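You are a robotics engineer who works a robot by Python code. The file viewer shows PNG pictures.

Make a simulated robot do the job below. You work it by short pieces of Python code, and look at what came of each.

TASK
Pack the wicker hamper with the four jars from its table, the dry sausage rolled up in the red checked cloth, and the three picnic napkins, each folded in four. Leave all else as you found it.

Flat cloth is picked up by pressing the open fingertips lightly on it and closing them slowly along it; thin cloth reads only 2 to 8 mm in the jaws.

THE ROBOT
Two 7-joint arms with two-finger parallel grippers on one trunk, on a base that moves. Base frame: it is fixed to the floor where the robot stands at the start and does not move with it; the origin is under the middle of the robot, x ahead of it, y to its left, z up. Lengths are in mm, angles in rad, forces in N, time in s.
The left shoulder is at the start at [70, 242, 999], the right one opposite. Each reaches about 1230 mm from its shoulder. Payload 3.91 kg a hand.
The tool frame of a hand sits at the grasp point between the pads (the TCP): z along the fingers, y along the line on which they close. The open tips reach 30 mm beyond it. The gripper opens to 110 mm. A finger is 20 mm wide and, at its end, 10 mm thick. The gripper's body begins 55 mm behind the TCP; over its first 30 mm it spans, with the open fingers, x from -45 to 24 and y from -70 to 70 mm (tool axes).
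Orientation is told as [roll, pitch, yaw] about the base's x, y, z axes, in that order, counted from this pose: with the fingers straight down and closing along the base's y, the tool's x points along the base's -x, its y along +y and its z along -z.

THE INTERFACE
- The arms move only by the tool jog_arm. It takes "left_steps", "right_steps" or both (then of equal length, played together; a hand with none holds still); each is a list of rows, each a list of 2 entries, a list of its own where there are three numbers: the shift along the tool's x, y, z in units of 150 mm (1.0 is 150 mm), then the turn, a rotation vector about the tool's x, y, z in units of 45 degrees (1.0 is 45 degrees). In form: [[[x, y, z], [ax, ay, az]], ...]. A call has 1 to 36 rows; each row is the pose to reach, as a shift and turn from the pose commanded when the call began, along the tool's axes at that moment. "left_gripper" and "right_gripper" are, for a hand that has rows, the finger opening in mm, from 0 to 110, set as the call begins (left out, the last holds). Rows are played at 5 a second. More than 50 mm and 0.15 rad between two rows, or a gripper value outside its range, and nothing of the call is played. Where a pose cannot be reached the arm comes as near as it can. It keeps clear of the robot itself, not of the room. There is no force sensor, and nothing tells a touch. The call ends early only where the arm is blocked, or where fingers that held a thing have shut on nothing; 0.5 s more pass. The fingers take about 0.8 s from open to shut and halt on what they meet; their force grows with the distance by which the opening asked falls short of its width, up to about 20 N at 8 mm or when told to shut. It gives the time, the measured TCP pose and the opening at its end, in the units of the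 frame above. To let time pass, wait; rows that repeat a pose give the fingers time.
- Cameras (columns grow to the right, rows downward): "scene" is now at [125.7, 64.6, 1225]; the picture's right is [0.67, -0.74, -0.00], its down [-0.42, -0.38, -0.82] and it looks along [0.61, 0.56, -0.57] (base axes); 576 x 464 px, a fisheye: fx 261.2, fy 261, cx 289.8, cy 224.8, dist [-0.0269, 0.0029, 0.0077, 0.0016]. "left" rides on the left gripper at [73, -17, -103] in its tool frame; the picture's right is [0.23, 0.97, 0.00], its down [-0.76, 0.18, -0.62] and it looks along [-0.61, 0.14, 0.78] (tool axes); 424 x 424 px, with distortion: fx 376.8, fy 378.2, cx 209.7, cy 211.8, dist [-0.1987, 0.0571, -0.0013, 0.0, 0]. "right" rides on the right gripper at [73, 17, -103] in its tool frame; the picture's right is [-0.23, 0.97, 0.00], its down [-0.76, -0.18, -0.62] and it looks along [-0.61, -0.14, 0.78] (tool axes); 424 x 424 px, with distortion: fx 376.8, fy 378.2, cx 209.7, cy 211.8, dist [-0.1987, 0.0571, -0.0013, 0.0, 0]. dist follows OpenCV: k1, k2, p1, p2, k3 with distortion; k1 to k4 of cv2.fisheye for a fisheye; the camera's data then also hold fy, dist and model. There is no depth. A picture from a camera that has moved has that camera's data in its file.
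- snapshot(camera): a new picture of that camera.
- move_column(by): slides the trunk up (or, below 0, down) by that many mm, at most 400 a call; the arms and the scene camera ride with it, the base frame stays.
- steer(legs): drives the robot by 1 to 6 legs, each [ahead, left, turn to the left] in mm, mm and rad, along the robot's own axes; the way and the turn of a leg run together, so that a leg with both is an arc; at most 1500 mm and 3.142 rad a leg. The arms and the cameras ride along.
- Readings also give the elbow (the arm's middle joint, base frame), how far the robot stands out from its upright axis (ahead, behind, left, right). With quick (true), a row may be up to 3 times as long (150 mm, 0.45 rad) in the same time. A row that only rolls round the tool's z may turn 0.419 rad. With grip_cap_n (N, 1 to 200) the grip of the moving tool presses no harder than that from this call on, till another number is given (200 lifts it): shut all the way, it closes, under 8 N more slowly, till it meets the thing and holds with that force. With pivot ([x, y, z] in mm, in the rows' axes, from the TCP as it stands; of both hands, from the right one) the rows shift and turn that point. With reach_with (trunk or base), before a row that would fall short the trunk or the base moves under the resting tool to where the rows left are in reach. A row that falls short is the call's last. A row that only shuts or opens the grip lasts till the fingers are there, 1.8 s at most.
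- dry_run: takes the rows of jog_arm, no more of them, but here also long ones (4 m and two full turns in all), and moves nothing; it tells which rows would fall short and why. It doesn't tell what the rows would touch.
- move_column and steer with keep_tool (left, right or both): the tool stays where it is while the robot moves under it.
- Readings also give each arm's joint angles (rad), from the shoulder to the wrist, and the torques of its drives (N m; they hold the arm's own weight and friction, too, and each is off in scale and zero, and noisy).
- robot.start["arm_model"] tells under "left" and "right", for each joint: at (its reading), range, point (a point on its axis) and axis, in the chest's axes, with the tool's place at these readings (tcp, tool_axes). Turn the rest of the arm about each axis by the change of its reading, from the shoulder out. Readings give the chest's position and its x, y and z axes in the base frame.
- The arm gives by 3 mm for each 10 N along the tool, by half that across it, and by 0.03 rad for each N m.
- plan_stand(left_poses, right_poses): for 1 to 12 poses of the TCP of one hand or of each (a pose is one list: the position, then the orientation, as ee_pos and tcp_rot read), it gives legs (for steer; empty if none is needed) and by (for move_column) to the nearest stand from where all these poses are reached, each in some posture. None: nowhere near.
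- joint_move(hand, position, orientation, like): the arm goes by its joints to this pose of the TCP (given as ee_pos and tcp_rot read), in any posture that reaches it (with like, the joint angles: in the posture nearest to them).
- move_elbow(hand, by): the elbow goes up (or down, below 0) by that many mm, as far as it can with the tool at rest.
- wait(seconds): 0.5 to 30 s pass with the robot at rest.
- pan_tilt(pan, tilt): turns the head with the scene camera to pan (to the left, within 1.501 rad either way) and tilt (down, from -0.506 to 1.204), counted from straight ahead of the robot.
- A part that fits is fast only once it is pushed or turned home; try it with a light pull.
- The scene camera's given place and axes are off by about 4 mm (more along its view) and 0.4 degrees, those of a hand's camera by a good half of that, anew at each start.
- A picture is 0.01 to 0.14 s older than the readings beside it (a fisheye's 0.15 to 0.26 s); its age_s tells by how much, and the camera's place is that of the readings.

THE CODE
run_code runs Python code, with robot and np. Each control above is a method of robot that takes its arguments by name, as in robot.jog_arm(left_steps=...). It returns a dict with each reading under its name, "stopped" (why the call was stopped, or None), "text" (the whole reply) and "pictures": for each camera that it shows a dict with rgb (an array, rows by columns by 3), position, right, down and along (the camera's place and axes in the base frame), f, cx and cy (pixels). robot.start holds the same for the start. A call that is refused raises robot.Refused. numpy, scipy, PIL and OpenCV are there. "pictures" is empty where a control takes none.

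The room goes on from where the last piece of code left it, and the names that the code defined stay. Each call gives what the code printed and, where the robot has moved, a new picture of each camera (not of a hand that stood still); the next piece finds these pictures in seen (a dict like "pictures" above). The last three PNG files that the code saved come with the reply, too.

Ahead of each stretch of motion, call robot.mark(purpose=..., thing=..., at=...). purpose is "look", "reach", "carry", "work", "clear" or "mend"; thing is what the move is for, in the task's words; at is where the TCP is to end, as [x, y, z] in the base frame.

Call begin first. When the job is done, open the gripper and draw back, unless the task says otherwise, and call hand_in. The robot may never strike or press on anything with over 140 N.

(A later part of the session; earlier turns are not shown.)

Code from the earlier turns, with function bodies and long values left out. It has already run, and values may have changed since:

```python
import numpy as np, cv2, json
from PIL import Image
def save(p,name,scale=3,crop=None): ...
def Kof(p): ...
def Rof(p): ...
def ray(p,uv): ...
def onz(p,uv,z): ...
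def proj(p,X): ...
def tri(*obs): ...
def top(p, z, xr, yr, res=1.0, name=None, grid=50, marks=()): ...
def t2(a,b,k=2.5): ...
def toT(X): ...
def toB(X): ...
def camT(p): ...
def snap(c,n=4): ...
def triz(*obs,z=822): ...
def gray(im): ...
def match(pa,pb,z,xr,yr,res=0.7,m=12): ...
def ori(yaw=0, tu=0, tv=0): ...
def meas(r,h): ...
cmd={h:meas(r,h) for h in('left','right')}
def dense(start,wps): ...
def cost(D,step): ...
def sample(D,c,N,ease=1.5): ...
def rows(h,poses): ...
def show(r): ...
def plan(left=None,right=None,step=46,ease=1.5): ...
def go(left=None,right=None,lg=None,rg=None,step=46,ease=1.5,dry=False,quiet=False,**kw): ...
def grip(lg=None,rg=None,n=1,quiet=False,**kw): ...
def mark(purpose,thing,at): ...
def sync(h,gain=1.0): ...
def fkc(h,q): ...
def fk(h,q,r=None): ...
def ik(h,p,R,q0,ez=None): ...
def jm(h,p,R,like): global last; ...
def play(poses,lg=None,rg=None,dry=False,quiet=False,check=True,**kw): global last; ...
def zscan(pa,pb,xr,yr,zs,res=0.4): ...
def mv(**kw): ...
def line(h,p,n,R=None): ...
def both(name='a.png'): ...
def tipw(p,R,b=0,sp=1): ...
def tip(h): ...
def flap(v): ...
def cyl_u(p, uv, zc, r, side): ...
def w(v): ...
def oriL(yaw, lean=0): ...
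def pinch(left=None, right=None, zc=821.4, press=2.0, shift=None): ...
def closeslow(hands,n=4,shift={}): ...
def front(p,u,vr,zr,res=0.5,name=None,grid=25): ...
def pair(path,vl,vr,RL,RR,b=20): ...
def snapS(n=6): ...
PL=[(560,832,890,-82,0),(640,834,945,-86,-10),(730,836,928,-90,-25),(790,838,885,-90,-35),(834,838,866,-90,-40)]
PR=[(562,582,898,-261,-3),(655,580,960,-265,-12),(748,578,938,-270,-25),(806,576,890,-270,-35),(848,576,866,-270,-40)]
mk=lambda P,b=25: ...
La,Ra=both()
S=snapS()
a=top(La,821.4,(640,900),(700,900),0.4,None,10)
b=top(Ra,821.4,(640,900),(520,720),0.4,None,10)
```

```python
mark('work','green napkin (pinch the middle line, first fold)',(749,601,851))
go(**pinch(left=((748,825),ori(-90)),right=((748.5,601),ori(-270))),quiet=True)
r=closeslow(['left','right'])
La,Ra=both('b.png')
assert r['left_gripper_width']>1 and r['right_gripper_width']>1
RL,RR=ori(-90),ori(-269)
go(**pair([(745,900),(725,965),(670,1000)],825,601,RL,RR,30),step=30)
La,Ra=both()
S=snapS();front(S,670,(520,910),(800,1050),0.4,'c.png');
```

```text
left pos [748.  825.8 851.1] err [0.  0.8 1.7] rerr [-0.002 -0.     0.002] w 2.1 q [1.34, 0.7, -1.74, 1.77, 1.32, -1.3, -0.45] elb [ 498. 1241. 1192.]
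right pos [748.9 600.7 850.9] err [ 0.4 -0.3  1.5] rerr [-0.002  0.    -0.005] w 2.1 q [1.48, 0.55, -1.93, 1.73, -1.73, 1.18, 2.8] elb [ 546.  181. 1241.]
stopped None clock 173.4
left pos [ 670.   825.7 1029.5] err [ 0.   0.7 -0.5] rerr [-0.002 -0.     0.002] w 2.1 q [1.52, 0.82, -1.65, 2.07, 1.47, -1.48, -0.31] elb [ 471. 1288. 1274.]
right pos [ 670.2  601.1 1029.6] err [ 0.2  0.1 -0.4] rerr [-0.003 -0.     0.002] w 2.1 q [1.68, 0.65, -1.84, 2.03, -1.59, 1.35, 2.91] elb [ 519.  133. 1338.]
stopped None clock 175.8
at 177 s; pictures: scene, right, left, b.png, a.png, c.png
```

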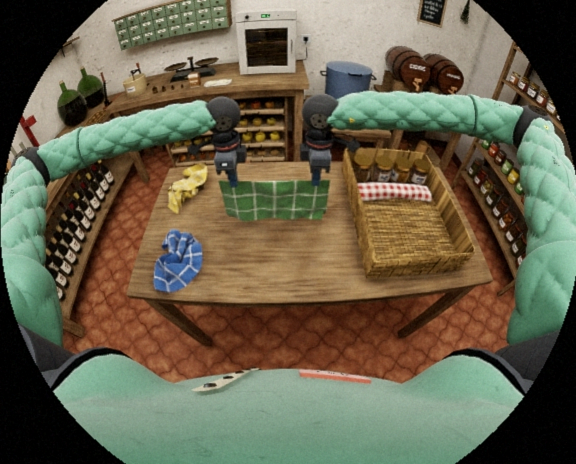

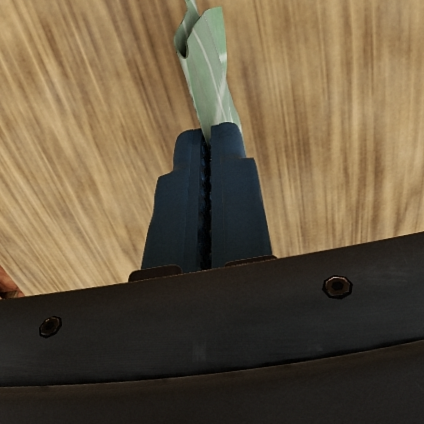

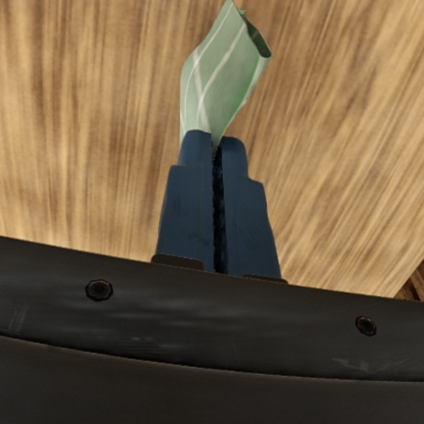

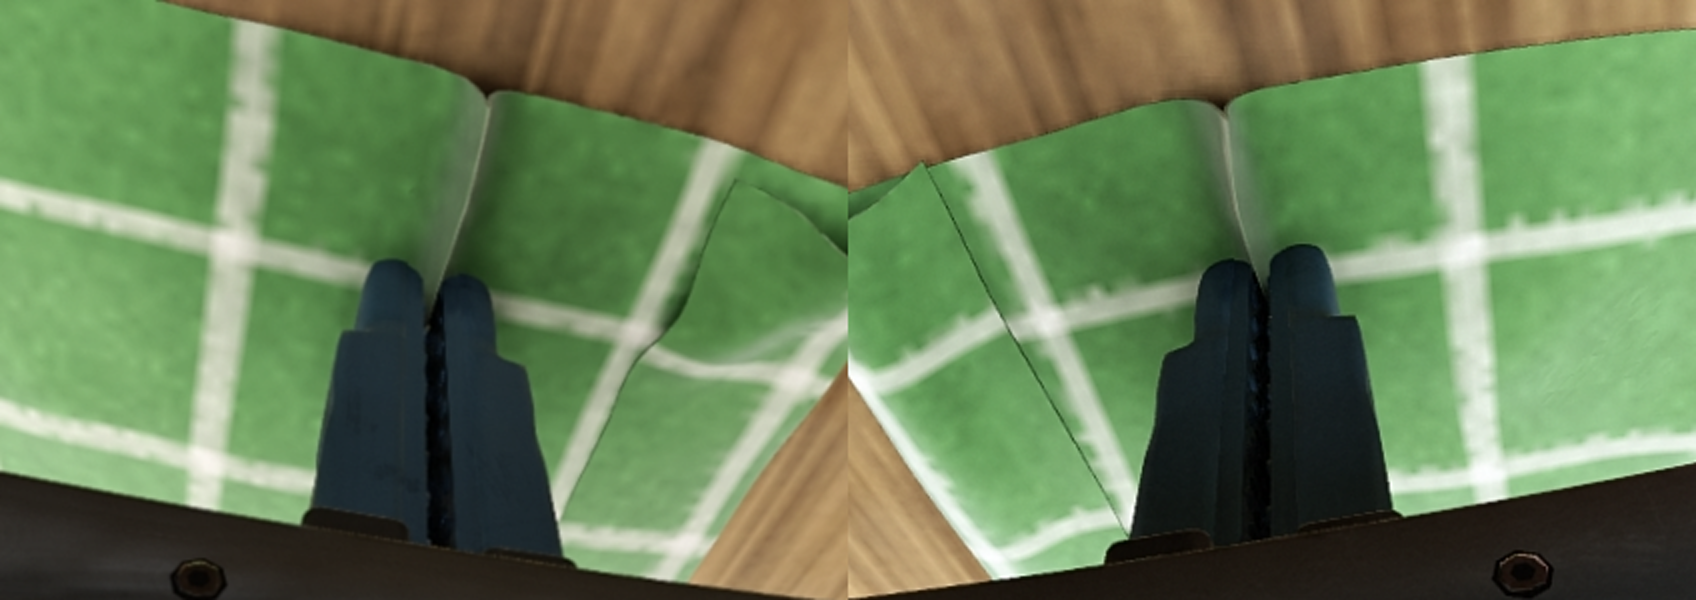

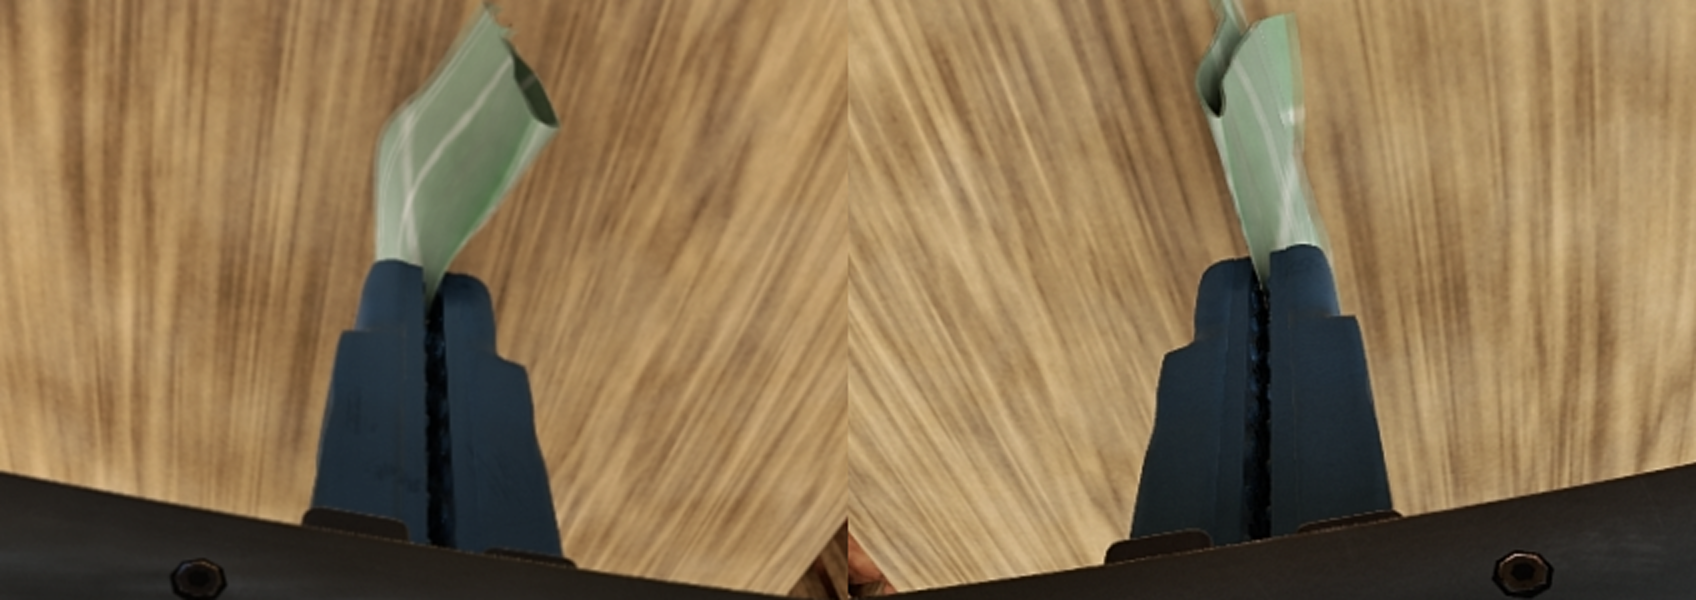

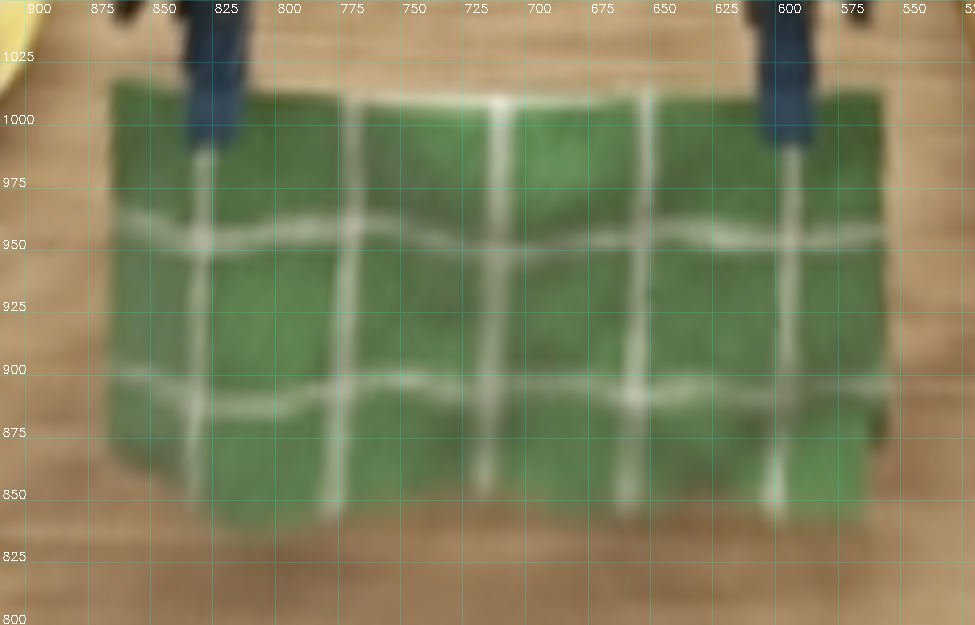

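```python
mark('work','green napkin (lay it down folded in half)',(850,601,860))
P=[(674,980,0),(700,952,-6),(795,865,-30),(828,838,-40)]
def lay(P,v,yaw,b=20): return [tipw((p[0],v,p[1]),ori(yaw,p[2]),b if i<len(P)-1 else 0) for i,p in enumerate(P)]
go(left=lay(P,825,-90),right=lay(P,601,-270),step=24)
La,Ra=both()
S=snapS();top(S,822,(600,950),(490,910),0.5,'c.png',25);
```

```text
left pos [846.7 825.8 860.3] err [-0.6  0.8 -0.7] rerr [ 0.002 -0.     0.006] w 2.1 q [1.32, 0.41, -1.69, 1.08, 1.9, -1.81, -0.88] elb [ 567. 1102. 1169.]
right pos [847.5 600.5 861.4] err [ 0.2 -0.5  0.4] rerr [-0.002 -0.     0.   ] w 2.1 q [1.39, 0.3, -1.84, 1.02, -1.1, 1.74, 2.27] elb [ 588.  311. 1194.]
stopped None clock 180.1
at 180 s; pictures: scene, right, left, a.png, c.png
```

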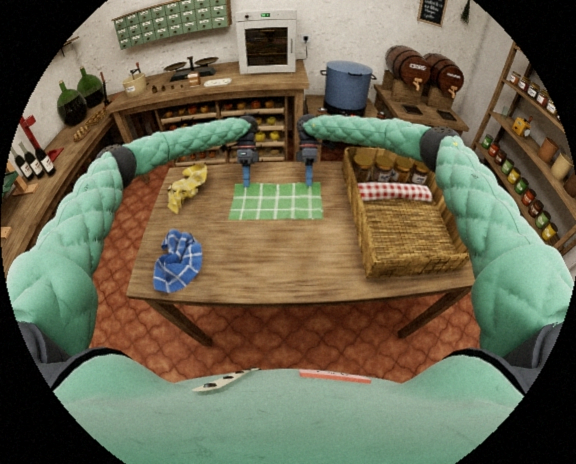

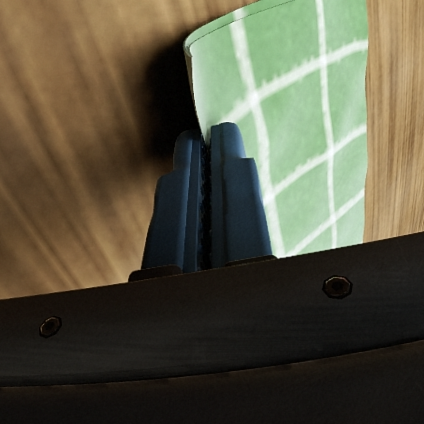

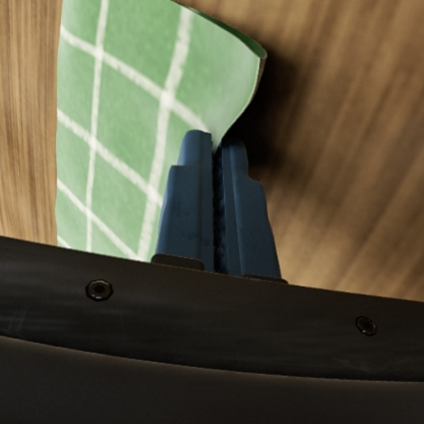

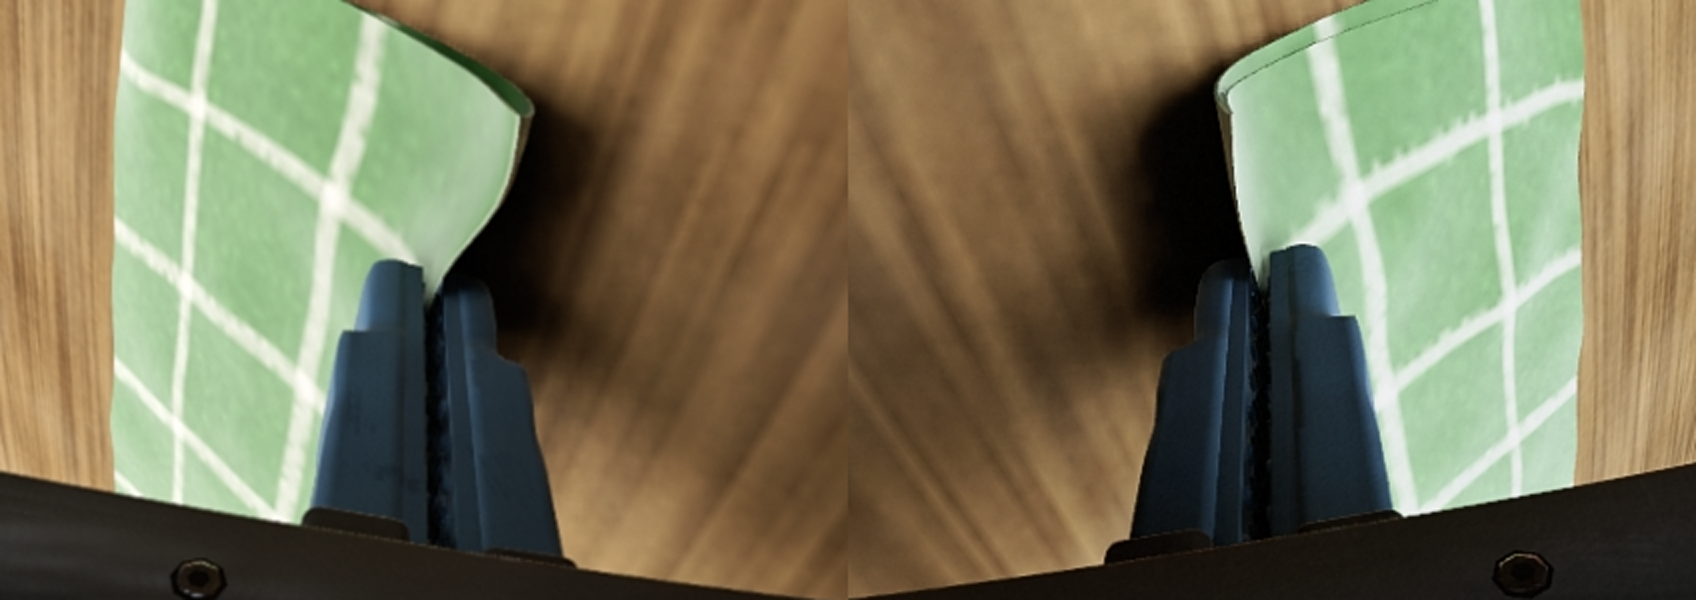

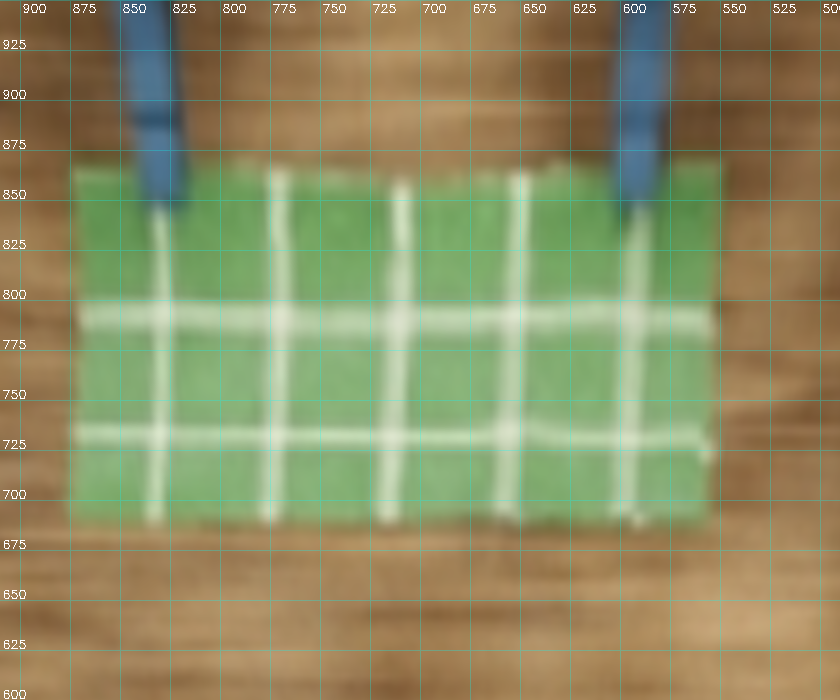

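```python
mark('clear','green napkin (folded in half)',(880,601,905))
play({h:[cmd[h]]*2 for h in cmd},lg=14,rg=14,quiet=True)
go(left=[tipw((850,825,864),ori(-90,-40),10,0.6),tipw((860,830,900),ori(-90,-36),0)],right=[tipw((850,601,864),ori(-270,-40),10,0.6),tipw((860,605,900),ori(-270,-36),0)],quiet=True)
mark('reach','green napkin (middle of the strip)',(766,714,852))
go(left=[((760,900,1050),ori(-70,-12),60),((520,1030,1080),ori(0))],right=[tipw((810,670,915),ori(-225,-15),30),tipw((766,714,890),ori(-180))],lg=60,rg=36)
La,Ra=both()
top(Ra,823,(660,870),(600,830),0.3,'b.png',10)
S=snapS();top(S,822,(600,950),(490,910),0.5,'c.png',25);
```

```text
left pos [ 518.7 1030.4 1080.5] err [-1.3  0.4  0.5] rerr [-0.004  0.002  0.   ] w 59.8 q [1.61, 1.35, -1.67, 2.4, 1.53, -1.52, 1.05] elb [ 226. 1440. 1301.]
right pos [765.4 714.5 920.2] err [-0.6  0.5  0.2] rerr [-0.007 -0.002 -0.004] w 36.1 q [1.5, 0.39, -1.82, 1.65, -1.67, 1.3, 1.29] elb [ 583.  263. 1253.]
stopped None clock 186.3
at 186 s; pictures: scene, right, left, a.png, b.png, c.png
```

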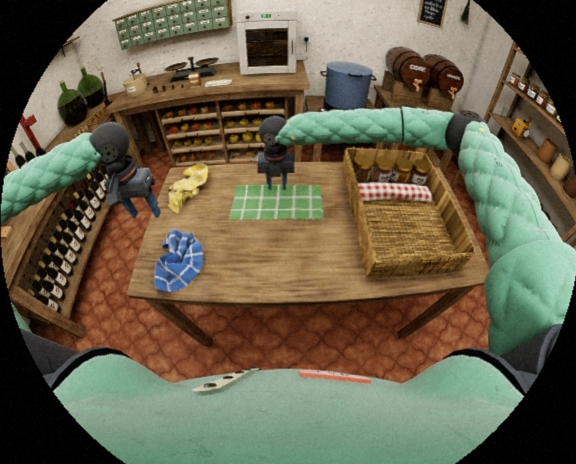

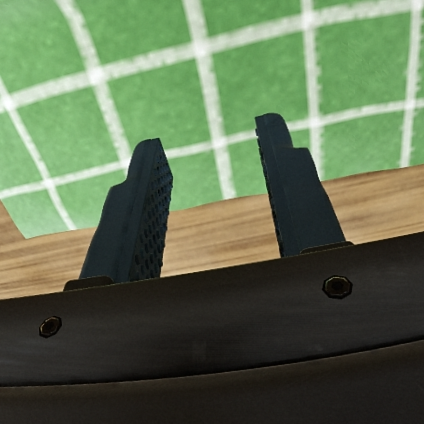

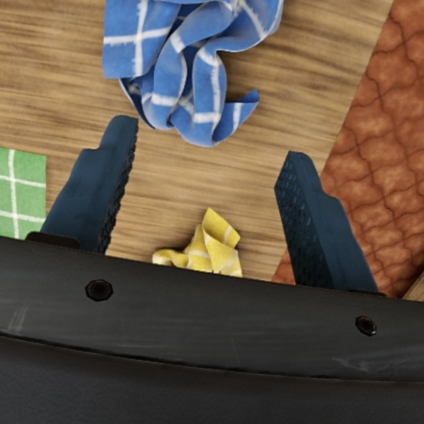

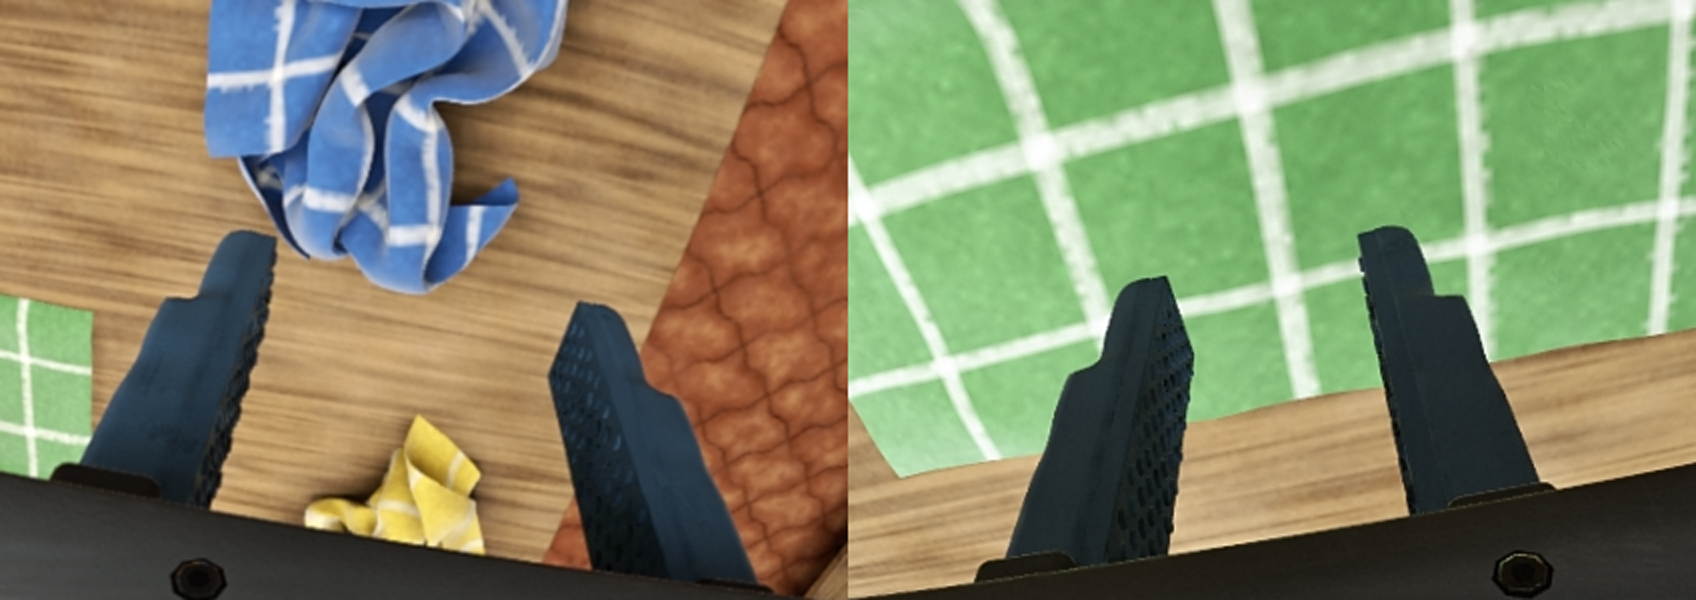

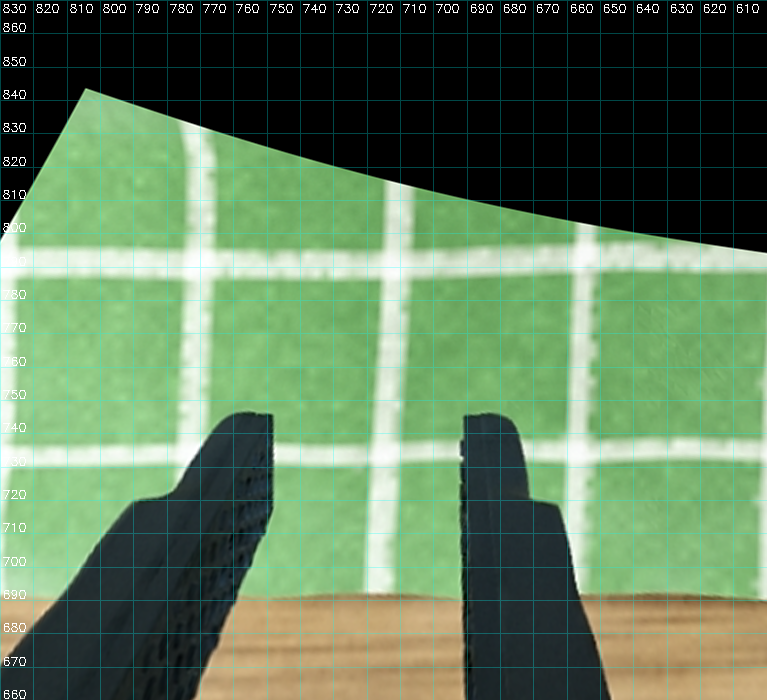

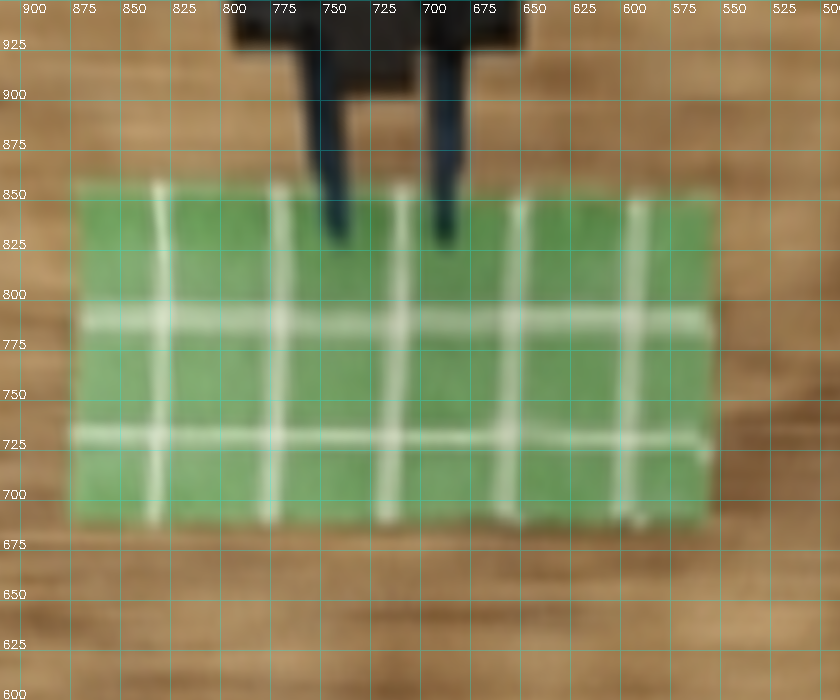

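```python
mark('work','green napkin (pinch the middle, second fold)',(770,716,852))
go(**pinch(right=((770,716),ori(-183)),zc=822.6,press=2.3),rg=46)
r=closeslow(['right'],n=5)
Ra=snap('right',2); save(Ra,'a.png',3,(0,0,424,300))
S=snapS();top(S,822,(600,950),(490,910),0.5,'c.png',25);
```

```text
left pos [ 519.  1029.9 1080. ] err [-1.  -0.1  0. ] rerr [-0.003  0.002 -0.001] w 59.8 q [1.61, 1.35, -1.67, 2.4, 1.53, -1.52, 1.05] elb [ 227. 1440. 1301.]
right pos [770.  716.5 851.3] err [-0.   0.5  1. ] rerr [-0.002  0.005  0.001] w 46.2 q [1.43, 0.36, -1.86, 1.58, -1.72, 1.24, 1.31] elb [ 583.  277. 1216.]
stopped None clock 187.5
left pos [ 519.  1030.2 1080.1] err [-1.   0.2  0.1] rerr [-0.003  0.002 -0.001] w 59.8 q [1.61, 1.35, -1.67, 2.4, 1.53, -1.52, 1.05] elb [ 227. 1440. 1301.]
right pos [770.5 716.5 851.2] err [0.5 0.5 0.9] rerr [-0.002  0.002  0.002] w 1.9 q [1.43, 0.36, -1.86, 1.58, -1.72, 1.24, 1.31] elb [ 583.  277. 1215.]
stopped None clock 192.5
at 193 s; pictures: scene, right, a.png, c.png
```

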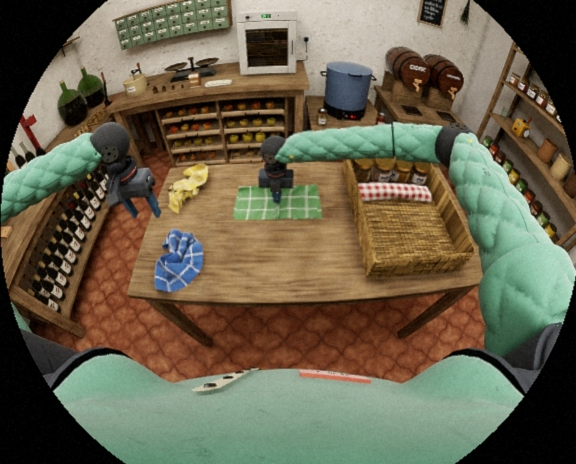

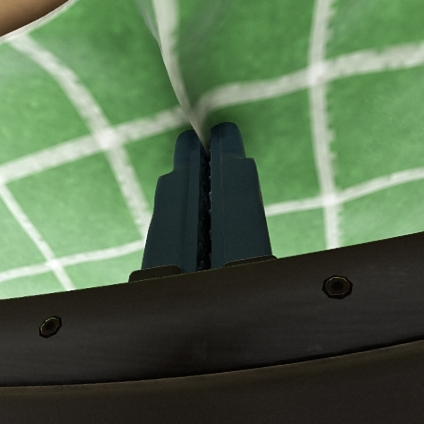

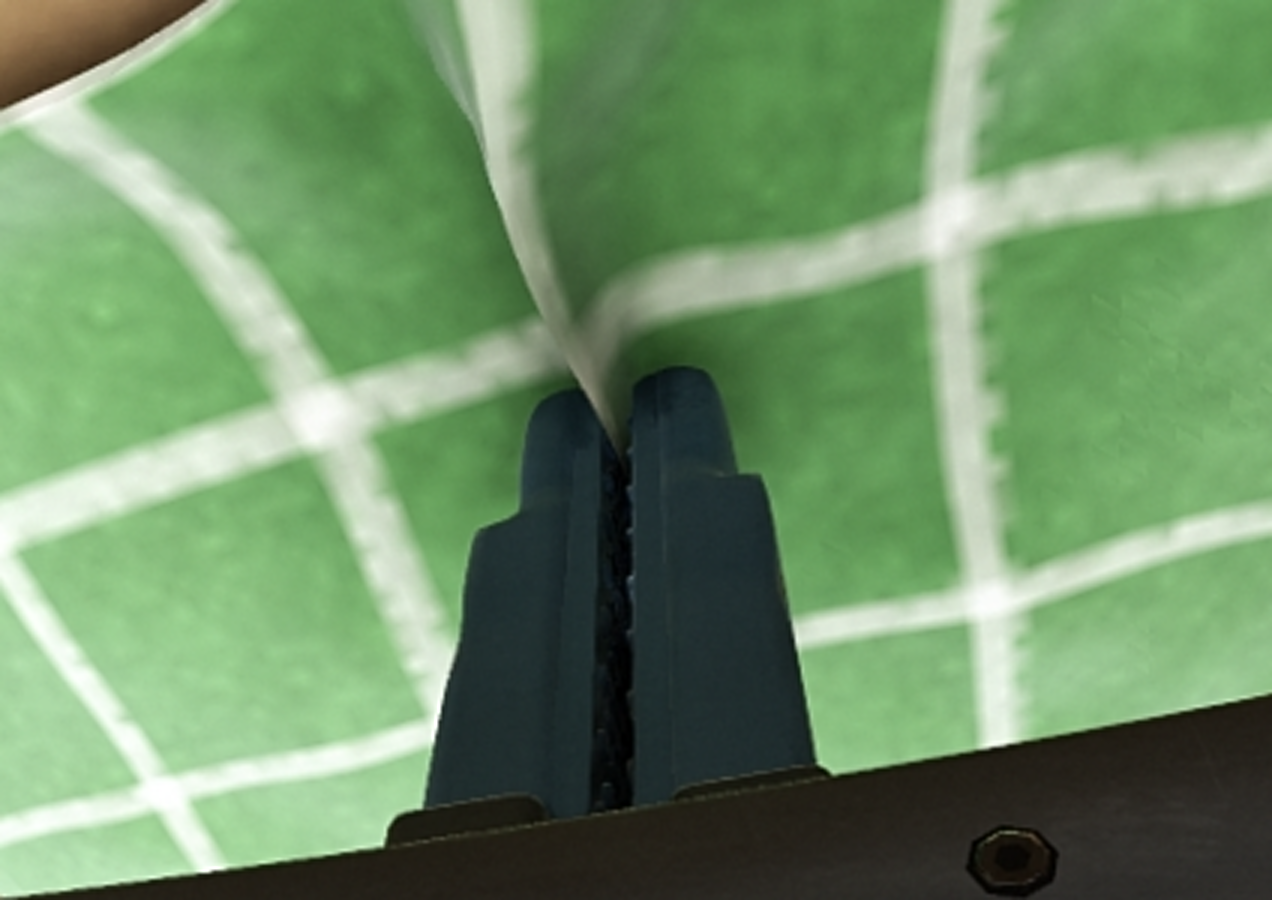

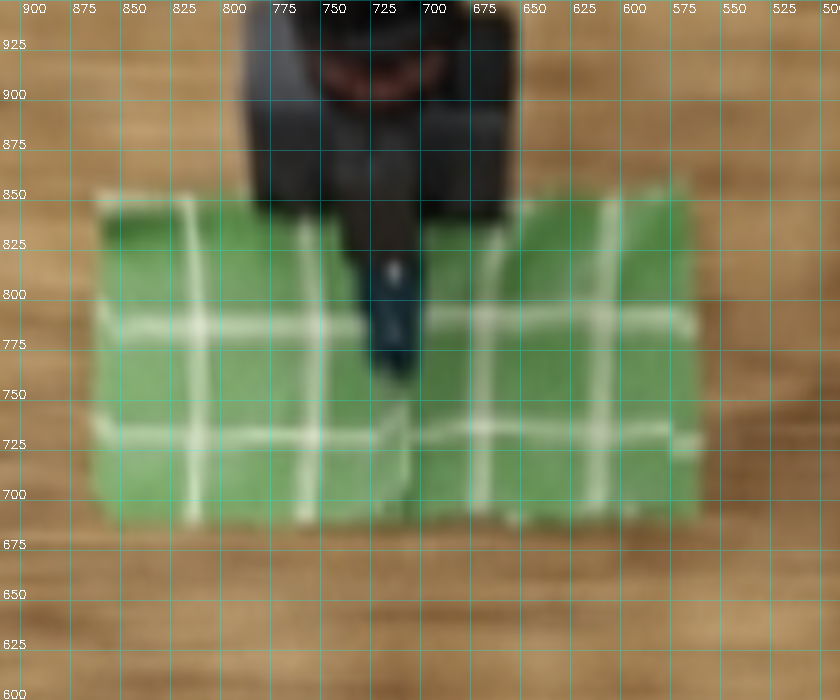

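```python
mark('mend','green napkin (catch both layers)',(770,716,862))
go(right=[((770,716,864),None)],step=10)
Ra=snap('right',2); save(Ra,'a.png',3,(0,0,424,300))
S=snapS(10);top(S,822,(650,900),(520,910),0.35,'c.png',25);
```

```text
left pos [ 519.2 1030.2 1080. ] err [-0.8  0.2  0. ] rerr [-0.003  0.002  0.001] w 59.8 q [1.61, 1.35, -1.67, 2.4, 1.53, -1.52, 1.05] elb [ 227. 1440. 1301.]
right pos [770.6 716.3 863.7] err [ 0.6  0.3 -0.3] rerr [-0.003  0.002  0.002] w 1.9 q [1.44, 0.36, -1.85, 1.59, -1.71, 1.25, 1.31] elb [ 584.  275. 1222.]
stopped None clock 193.6
at 194 s; pictures: scene, right, a.png, c.png
```

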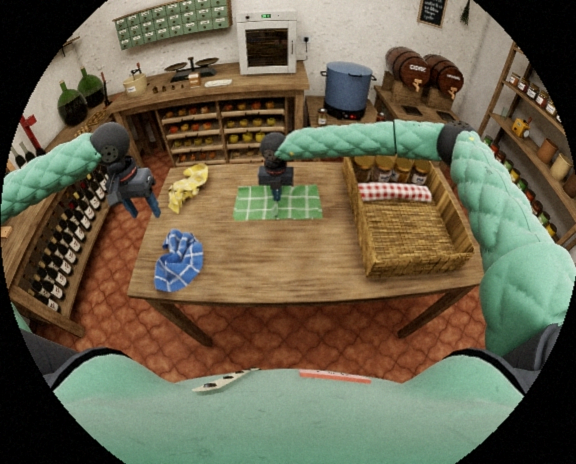

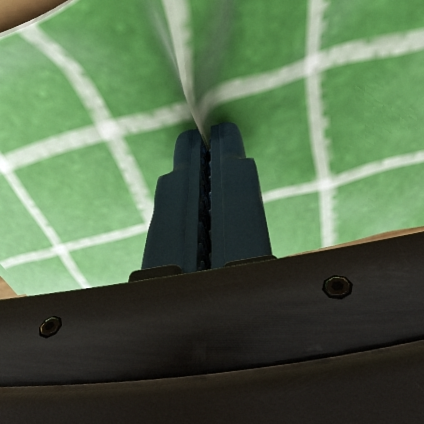

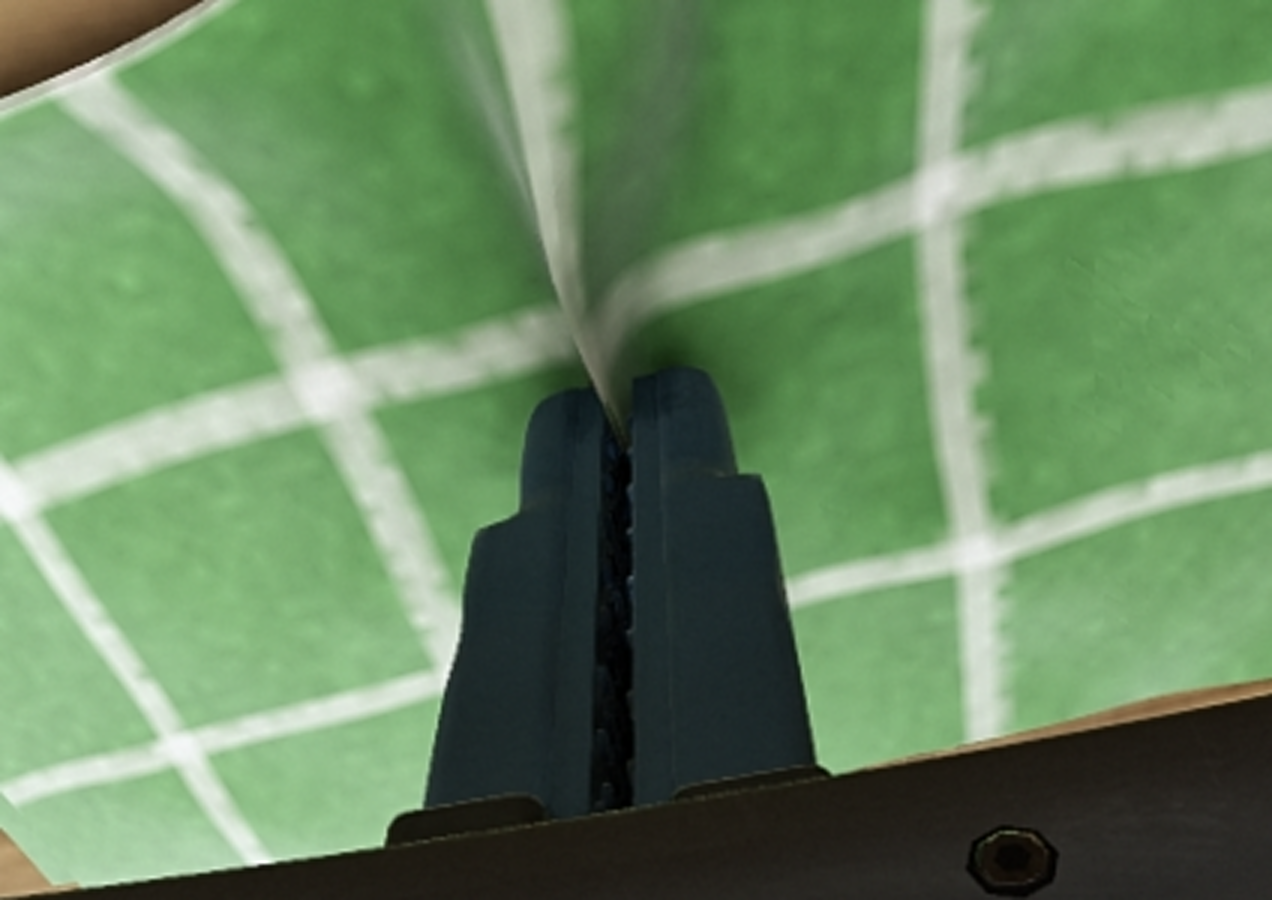

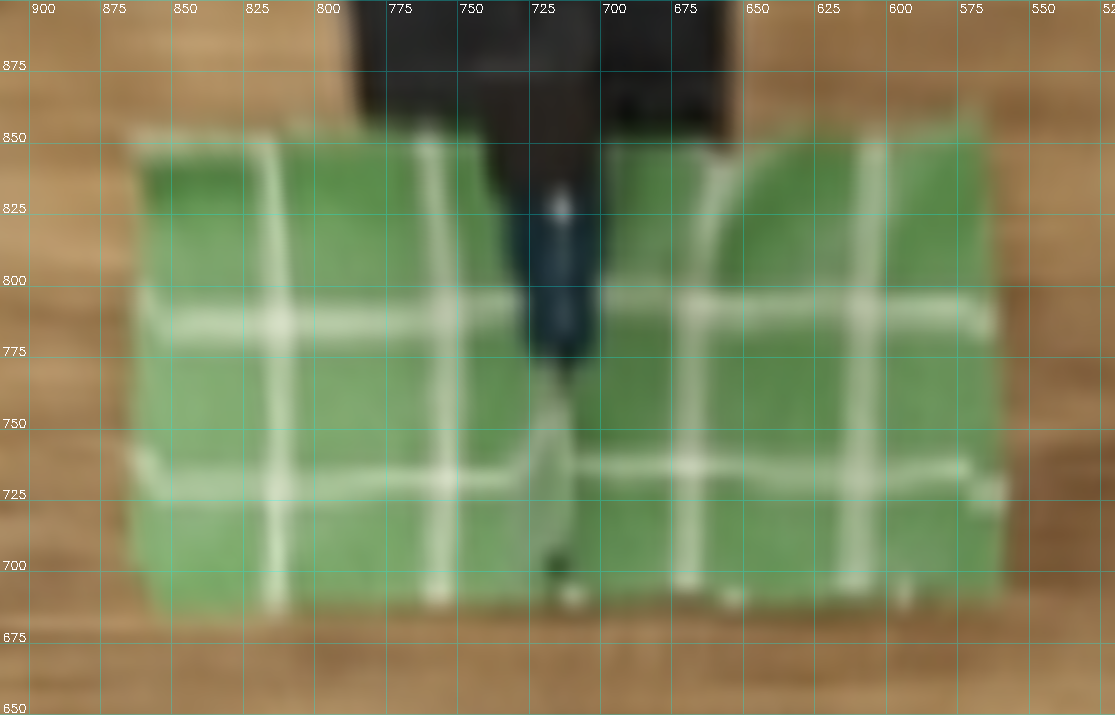

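```python
go(right=[((770,716,850.2),None)],step=10,quiet=True)
play({'right':[cmd['right']]*2},rg=40,quiet=True,grip_cap_n=7)
go(right=[((772,716,885),None,10),((838,712,885),None)],rg=64,quiet=True,grip_cap_n=200)
Ra=snap('right',2); top(Ra,823,(680,900),(600,830),0.3,'b.png',10)
S=snapS(10);top(S,822,(650,900),(520,910),0.35,'c.png',25);
```

```text
at 197 s; pictures: scene, right, b.png, c.png
```

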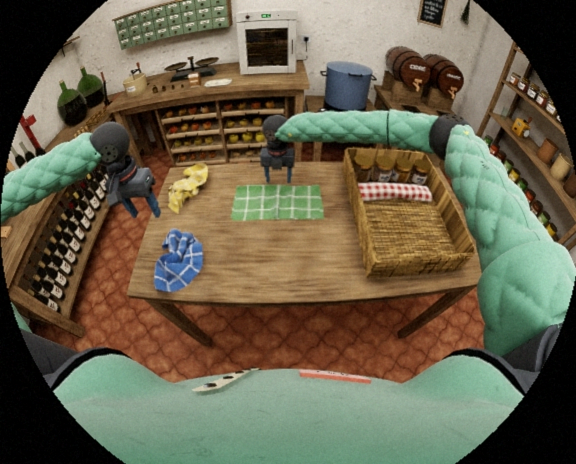

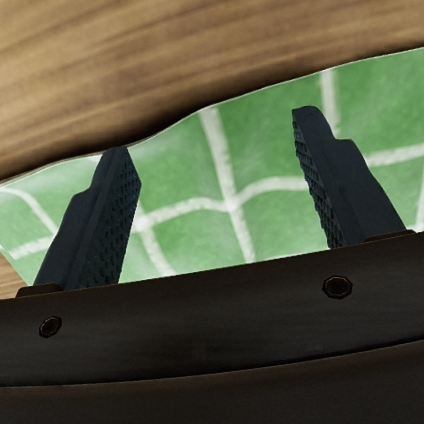

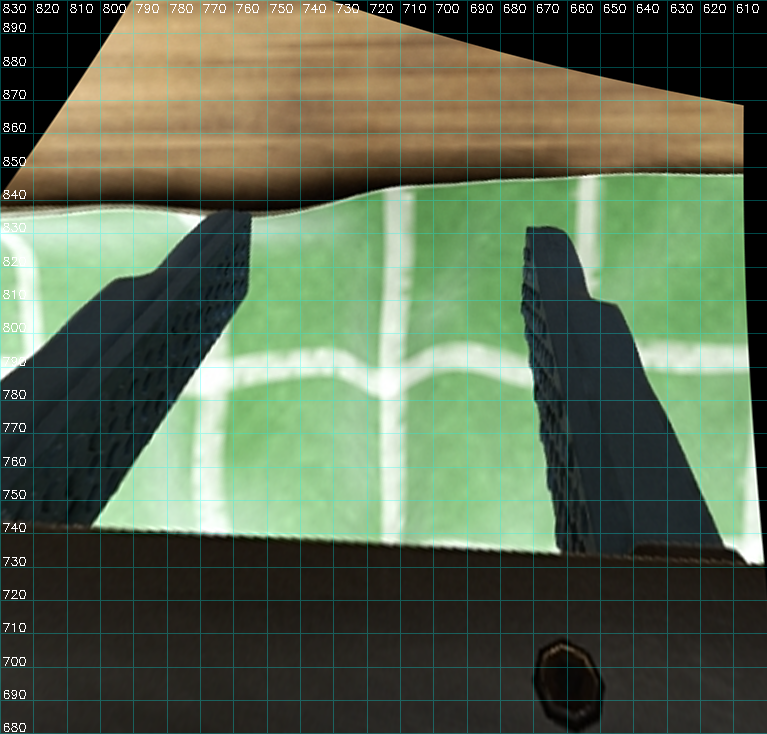

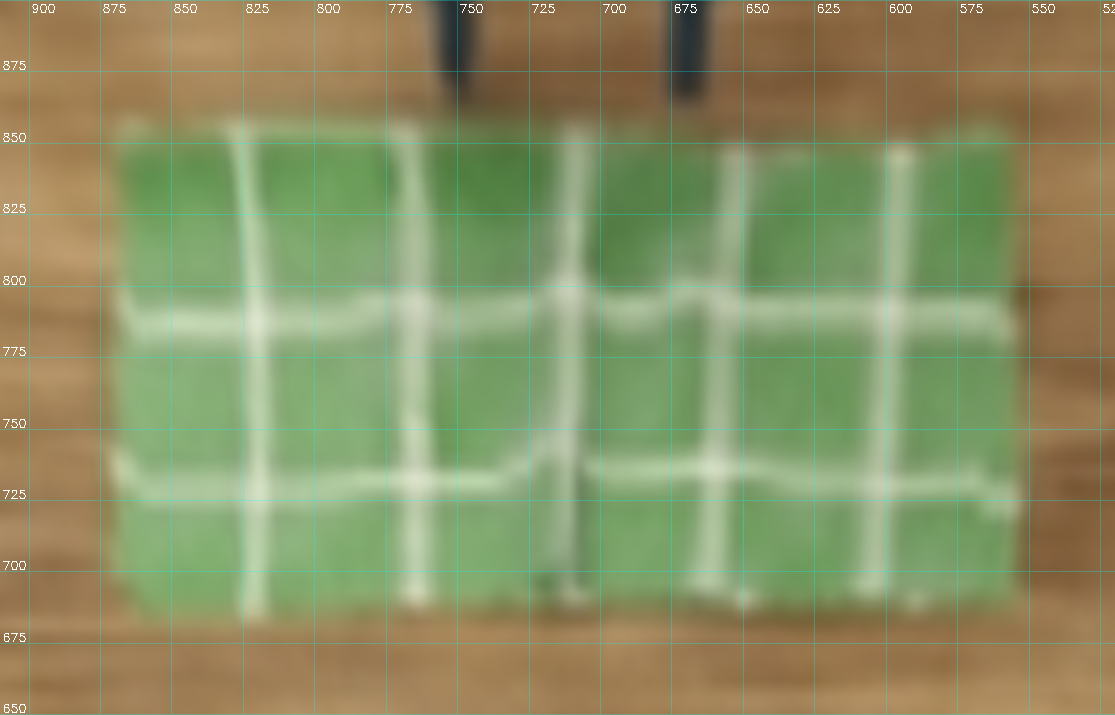

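```python
mark('work','green napkin (ridge in both layers)',(840,713,851))
go(**pinch(right=((840,713),ori(-183)),zc=821.4,press=2.0),quiet=True)
r=closeslow(['right'],n=5)
Ra=snap('right',2); save(Ra,'a.png',3,(0,0,424,300))
S=snapS(10);top(S,822,(650,900),(520,910),0.35,'c.png',25);
```

```text
left pos [ 519.1 1030.1 1080. ] err [-0.9  0.1  0. ] rerr [-0.004  0.002  0.001] w 59.8 q [1.61, 1.35, -1.67, 2.4, 1.53, -1.52, 1.05] elb [ 227. 1440. 1301.]
right pos [840.3 713.1 851.2] err [0.3 0.1 1.8] rerr [-0.003  0.002  0.001] w 2.5 q [1.42, 0.31, -1.83, 1.4, -1.67, 1.24, 1.17] elb [ 590.  303. 1211.]
stopped None clock 204.1
at 204 s; pictures: scene, right, a.png, c.png
```

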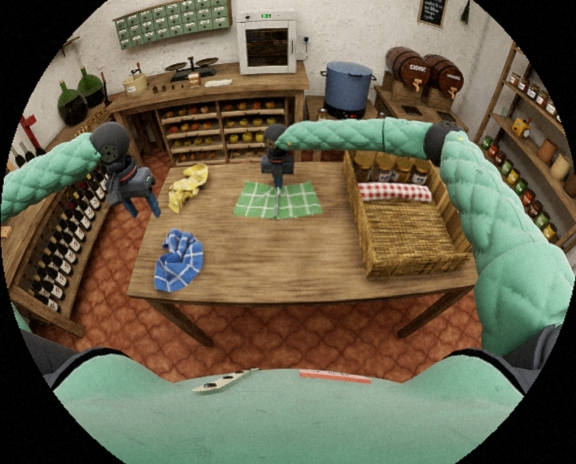

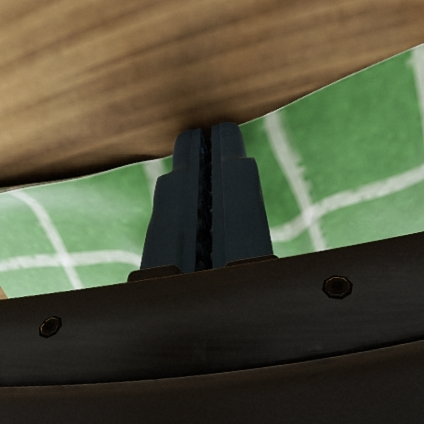

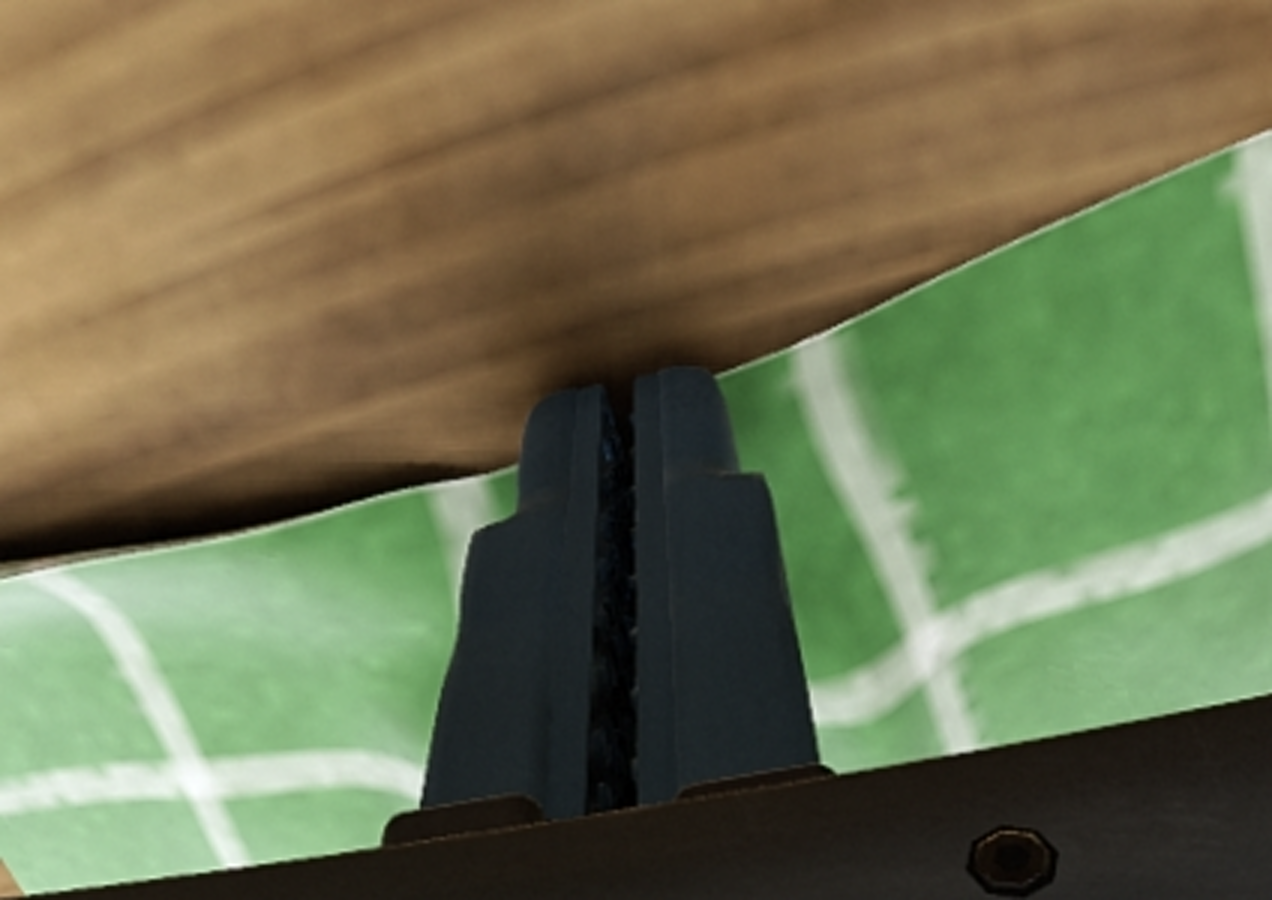

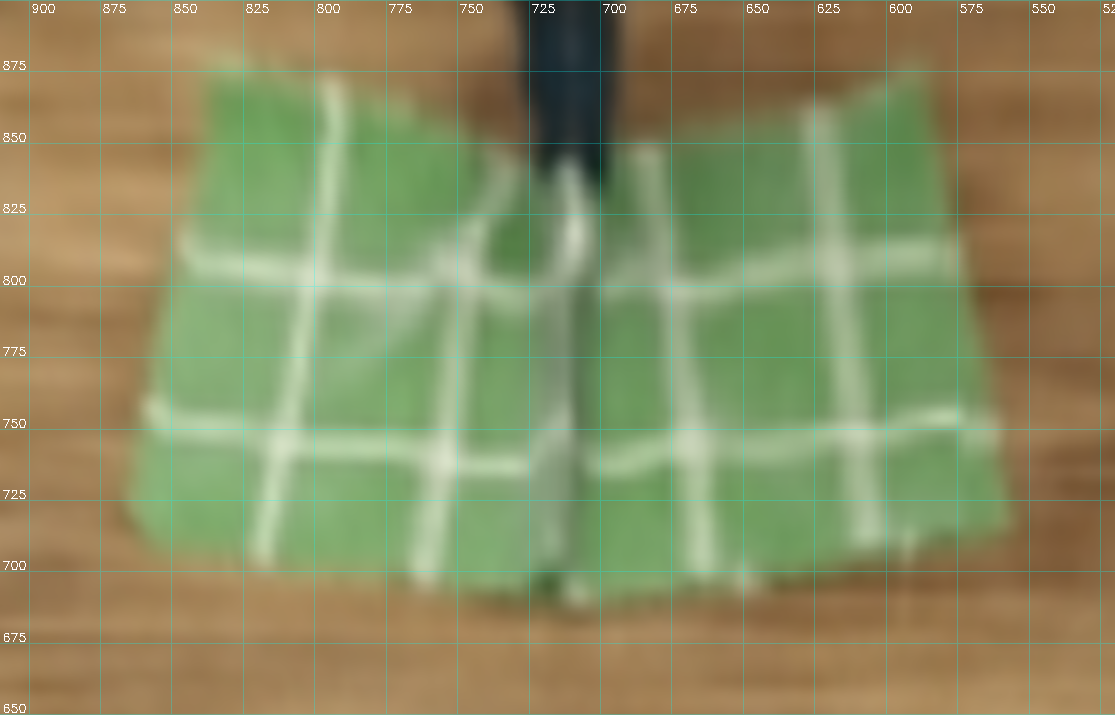

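```python
go(right=[((840,713,856),None)],step=10,quiet=True)
mark('work','green napkin (grip the ridge, second fold)',(768,714,852))
go(right=[((838,713,880),None,8,0.4),((768,714,880),None,8,0.7),((768,714,862),None,0,0.5)],rg=48,quiet=True)
Ra=snap('right',2); save(Ra,'b.png',3,(0,0,424,300))
S=snapS(10);top(S,822,(650,900),(520,910),0.35,'c.png',25);
```

```text
at 207 s; pictures: scene, right, b.png, c.png
```

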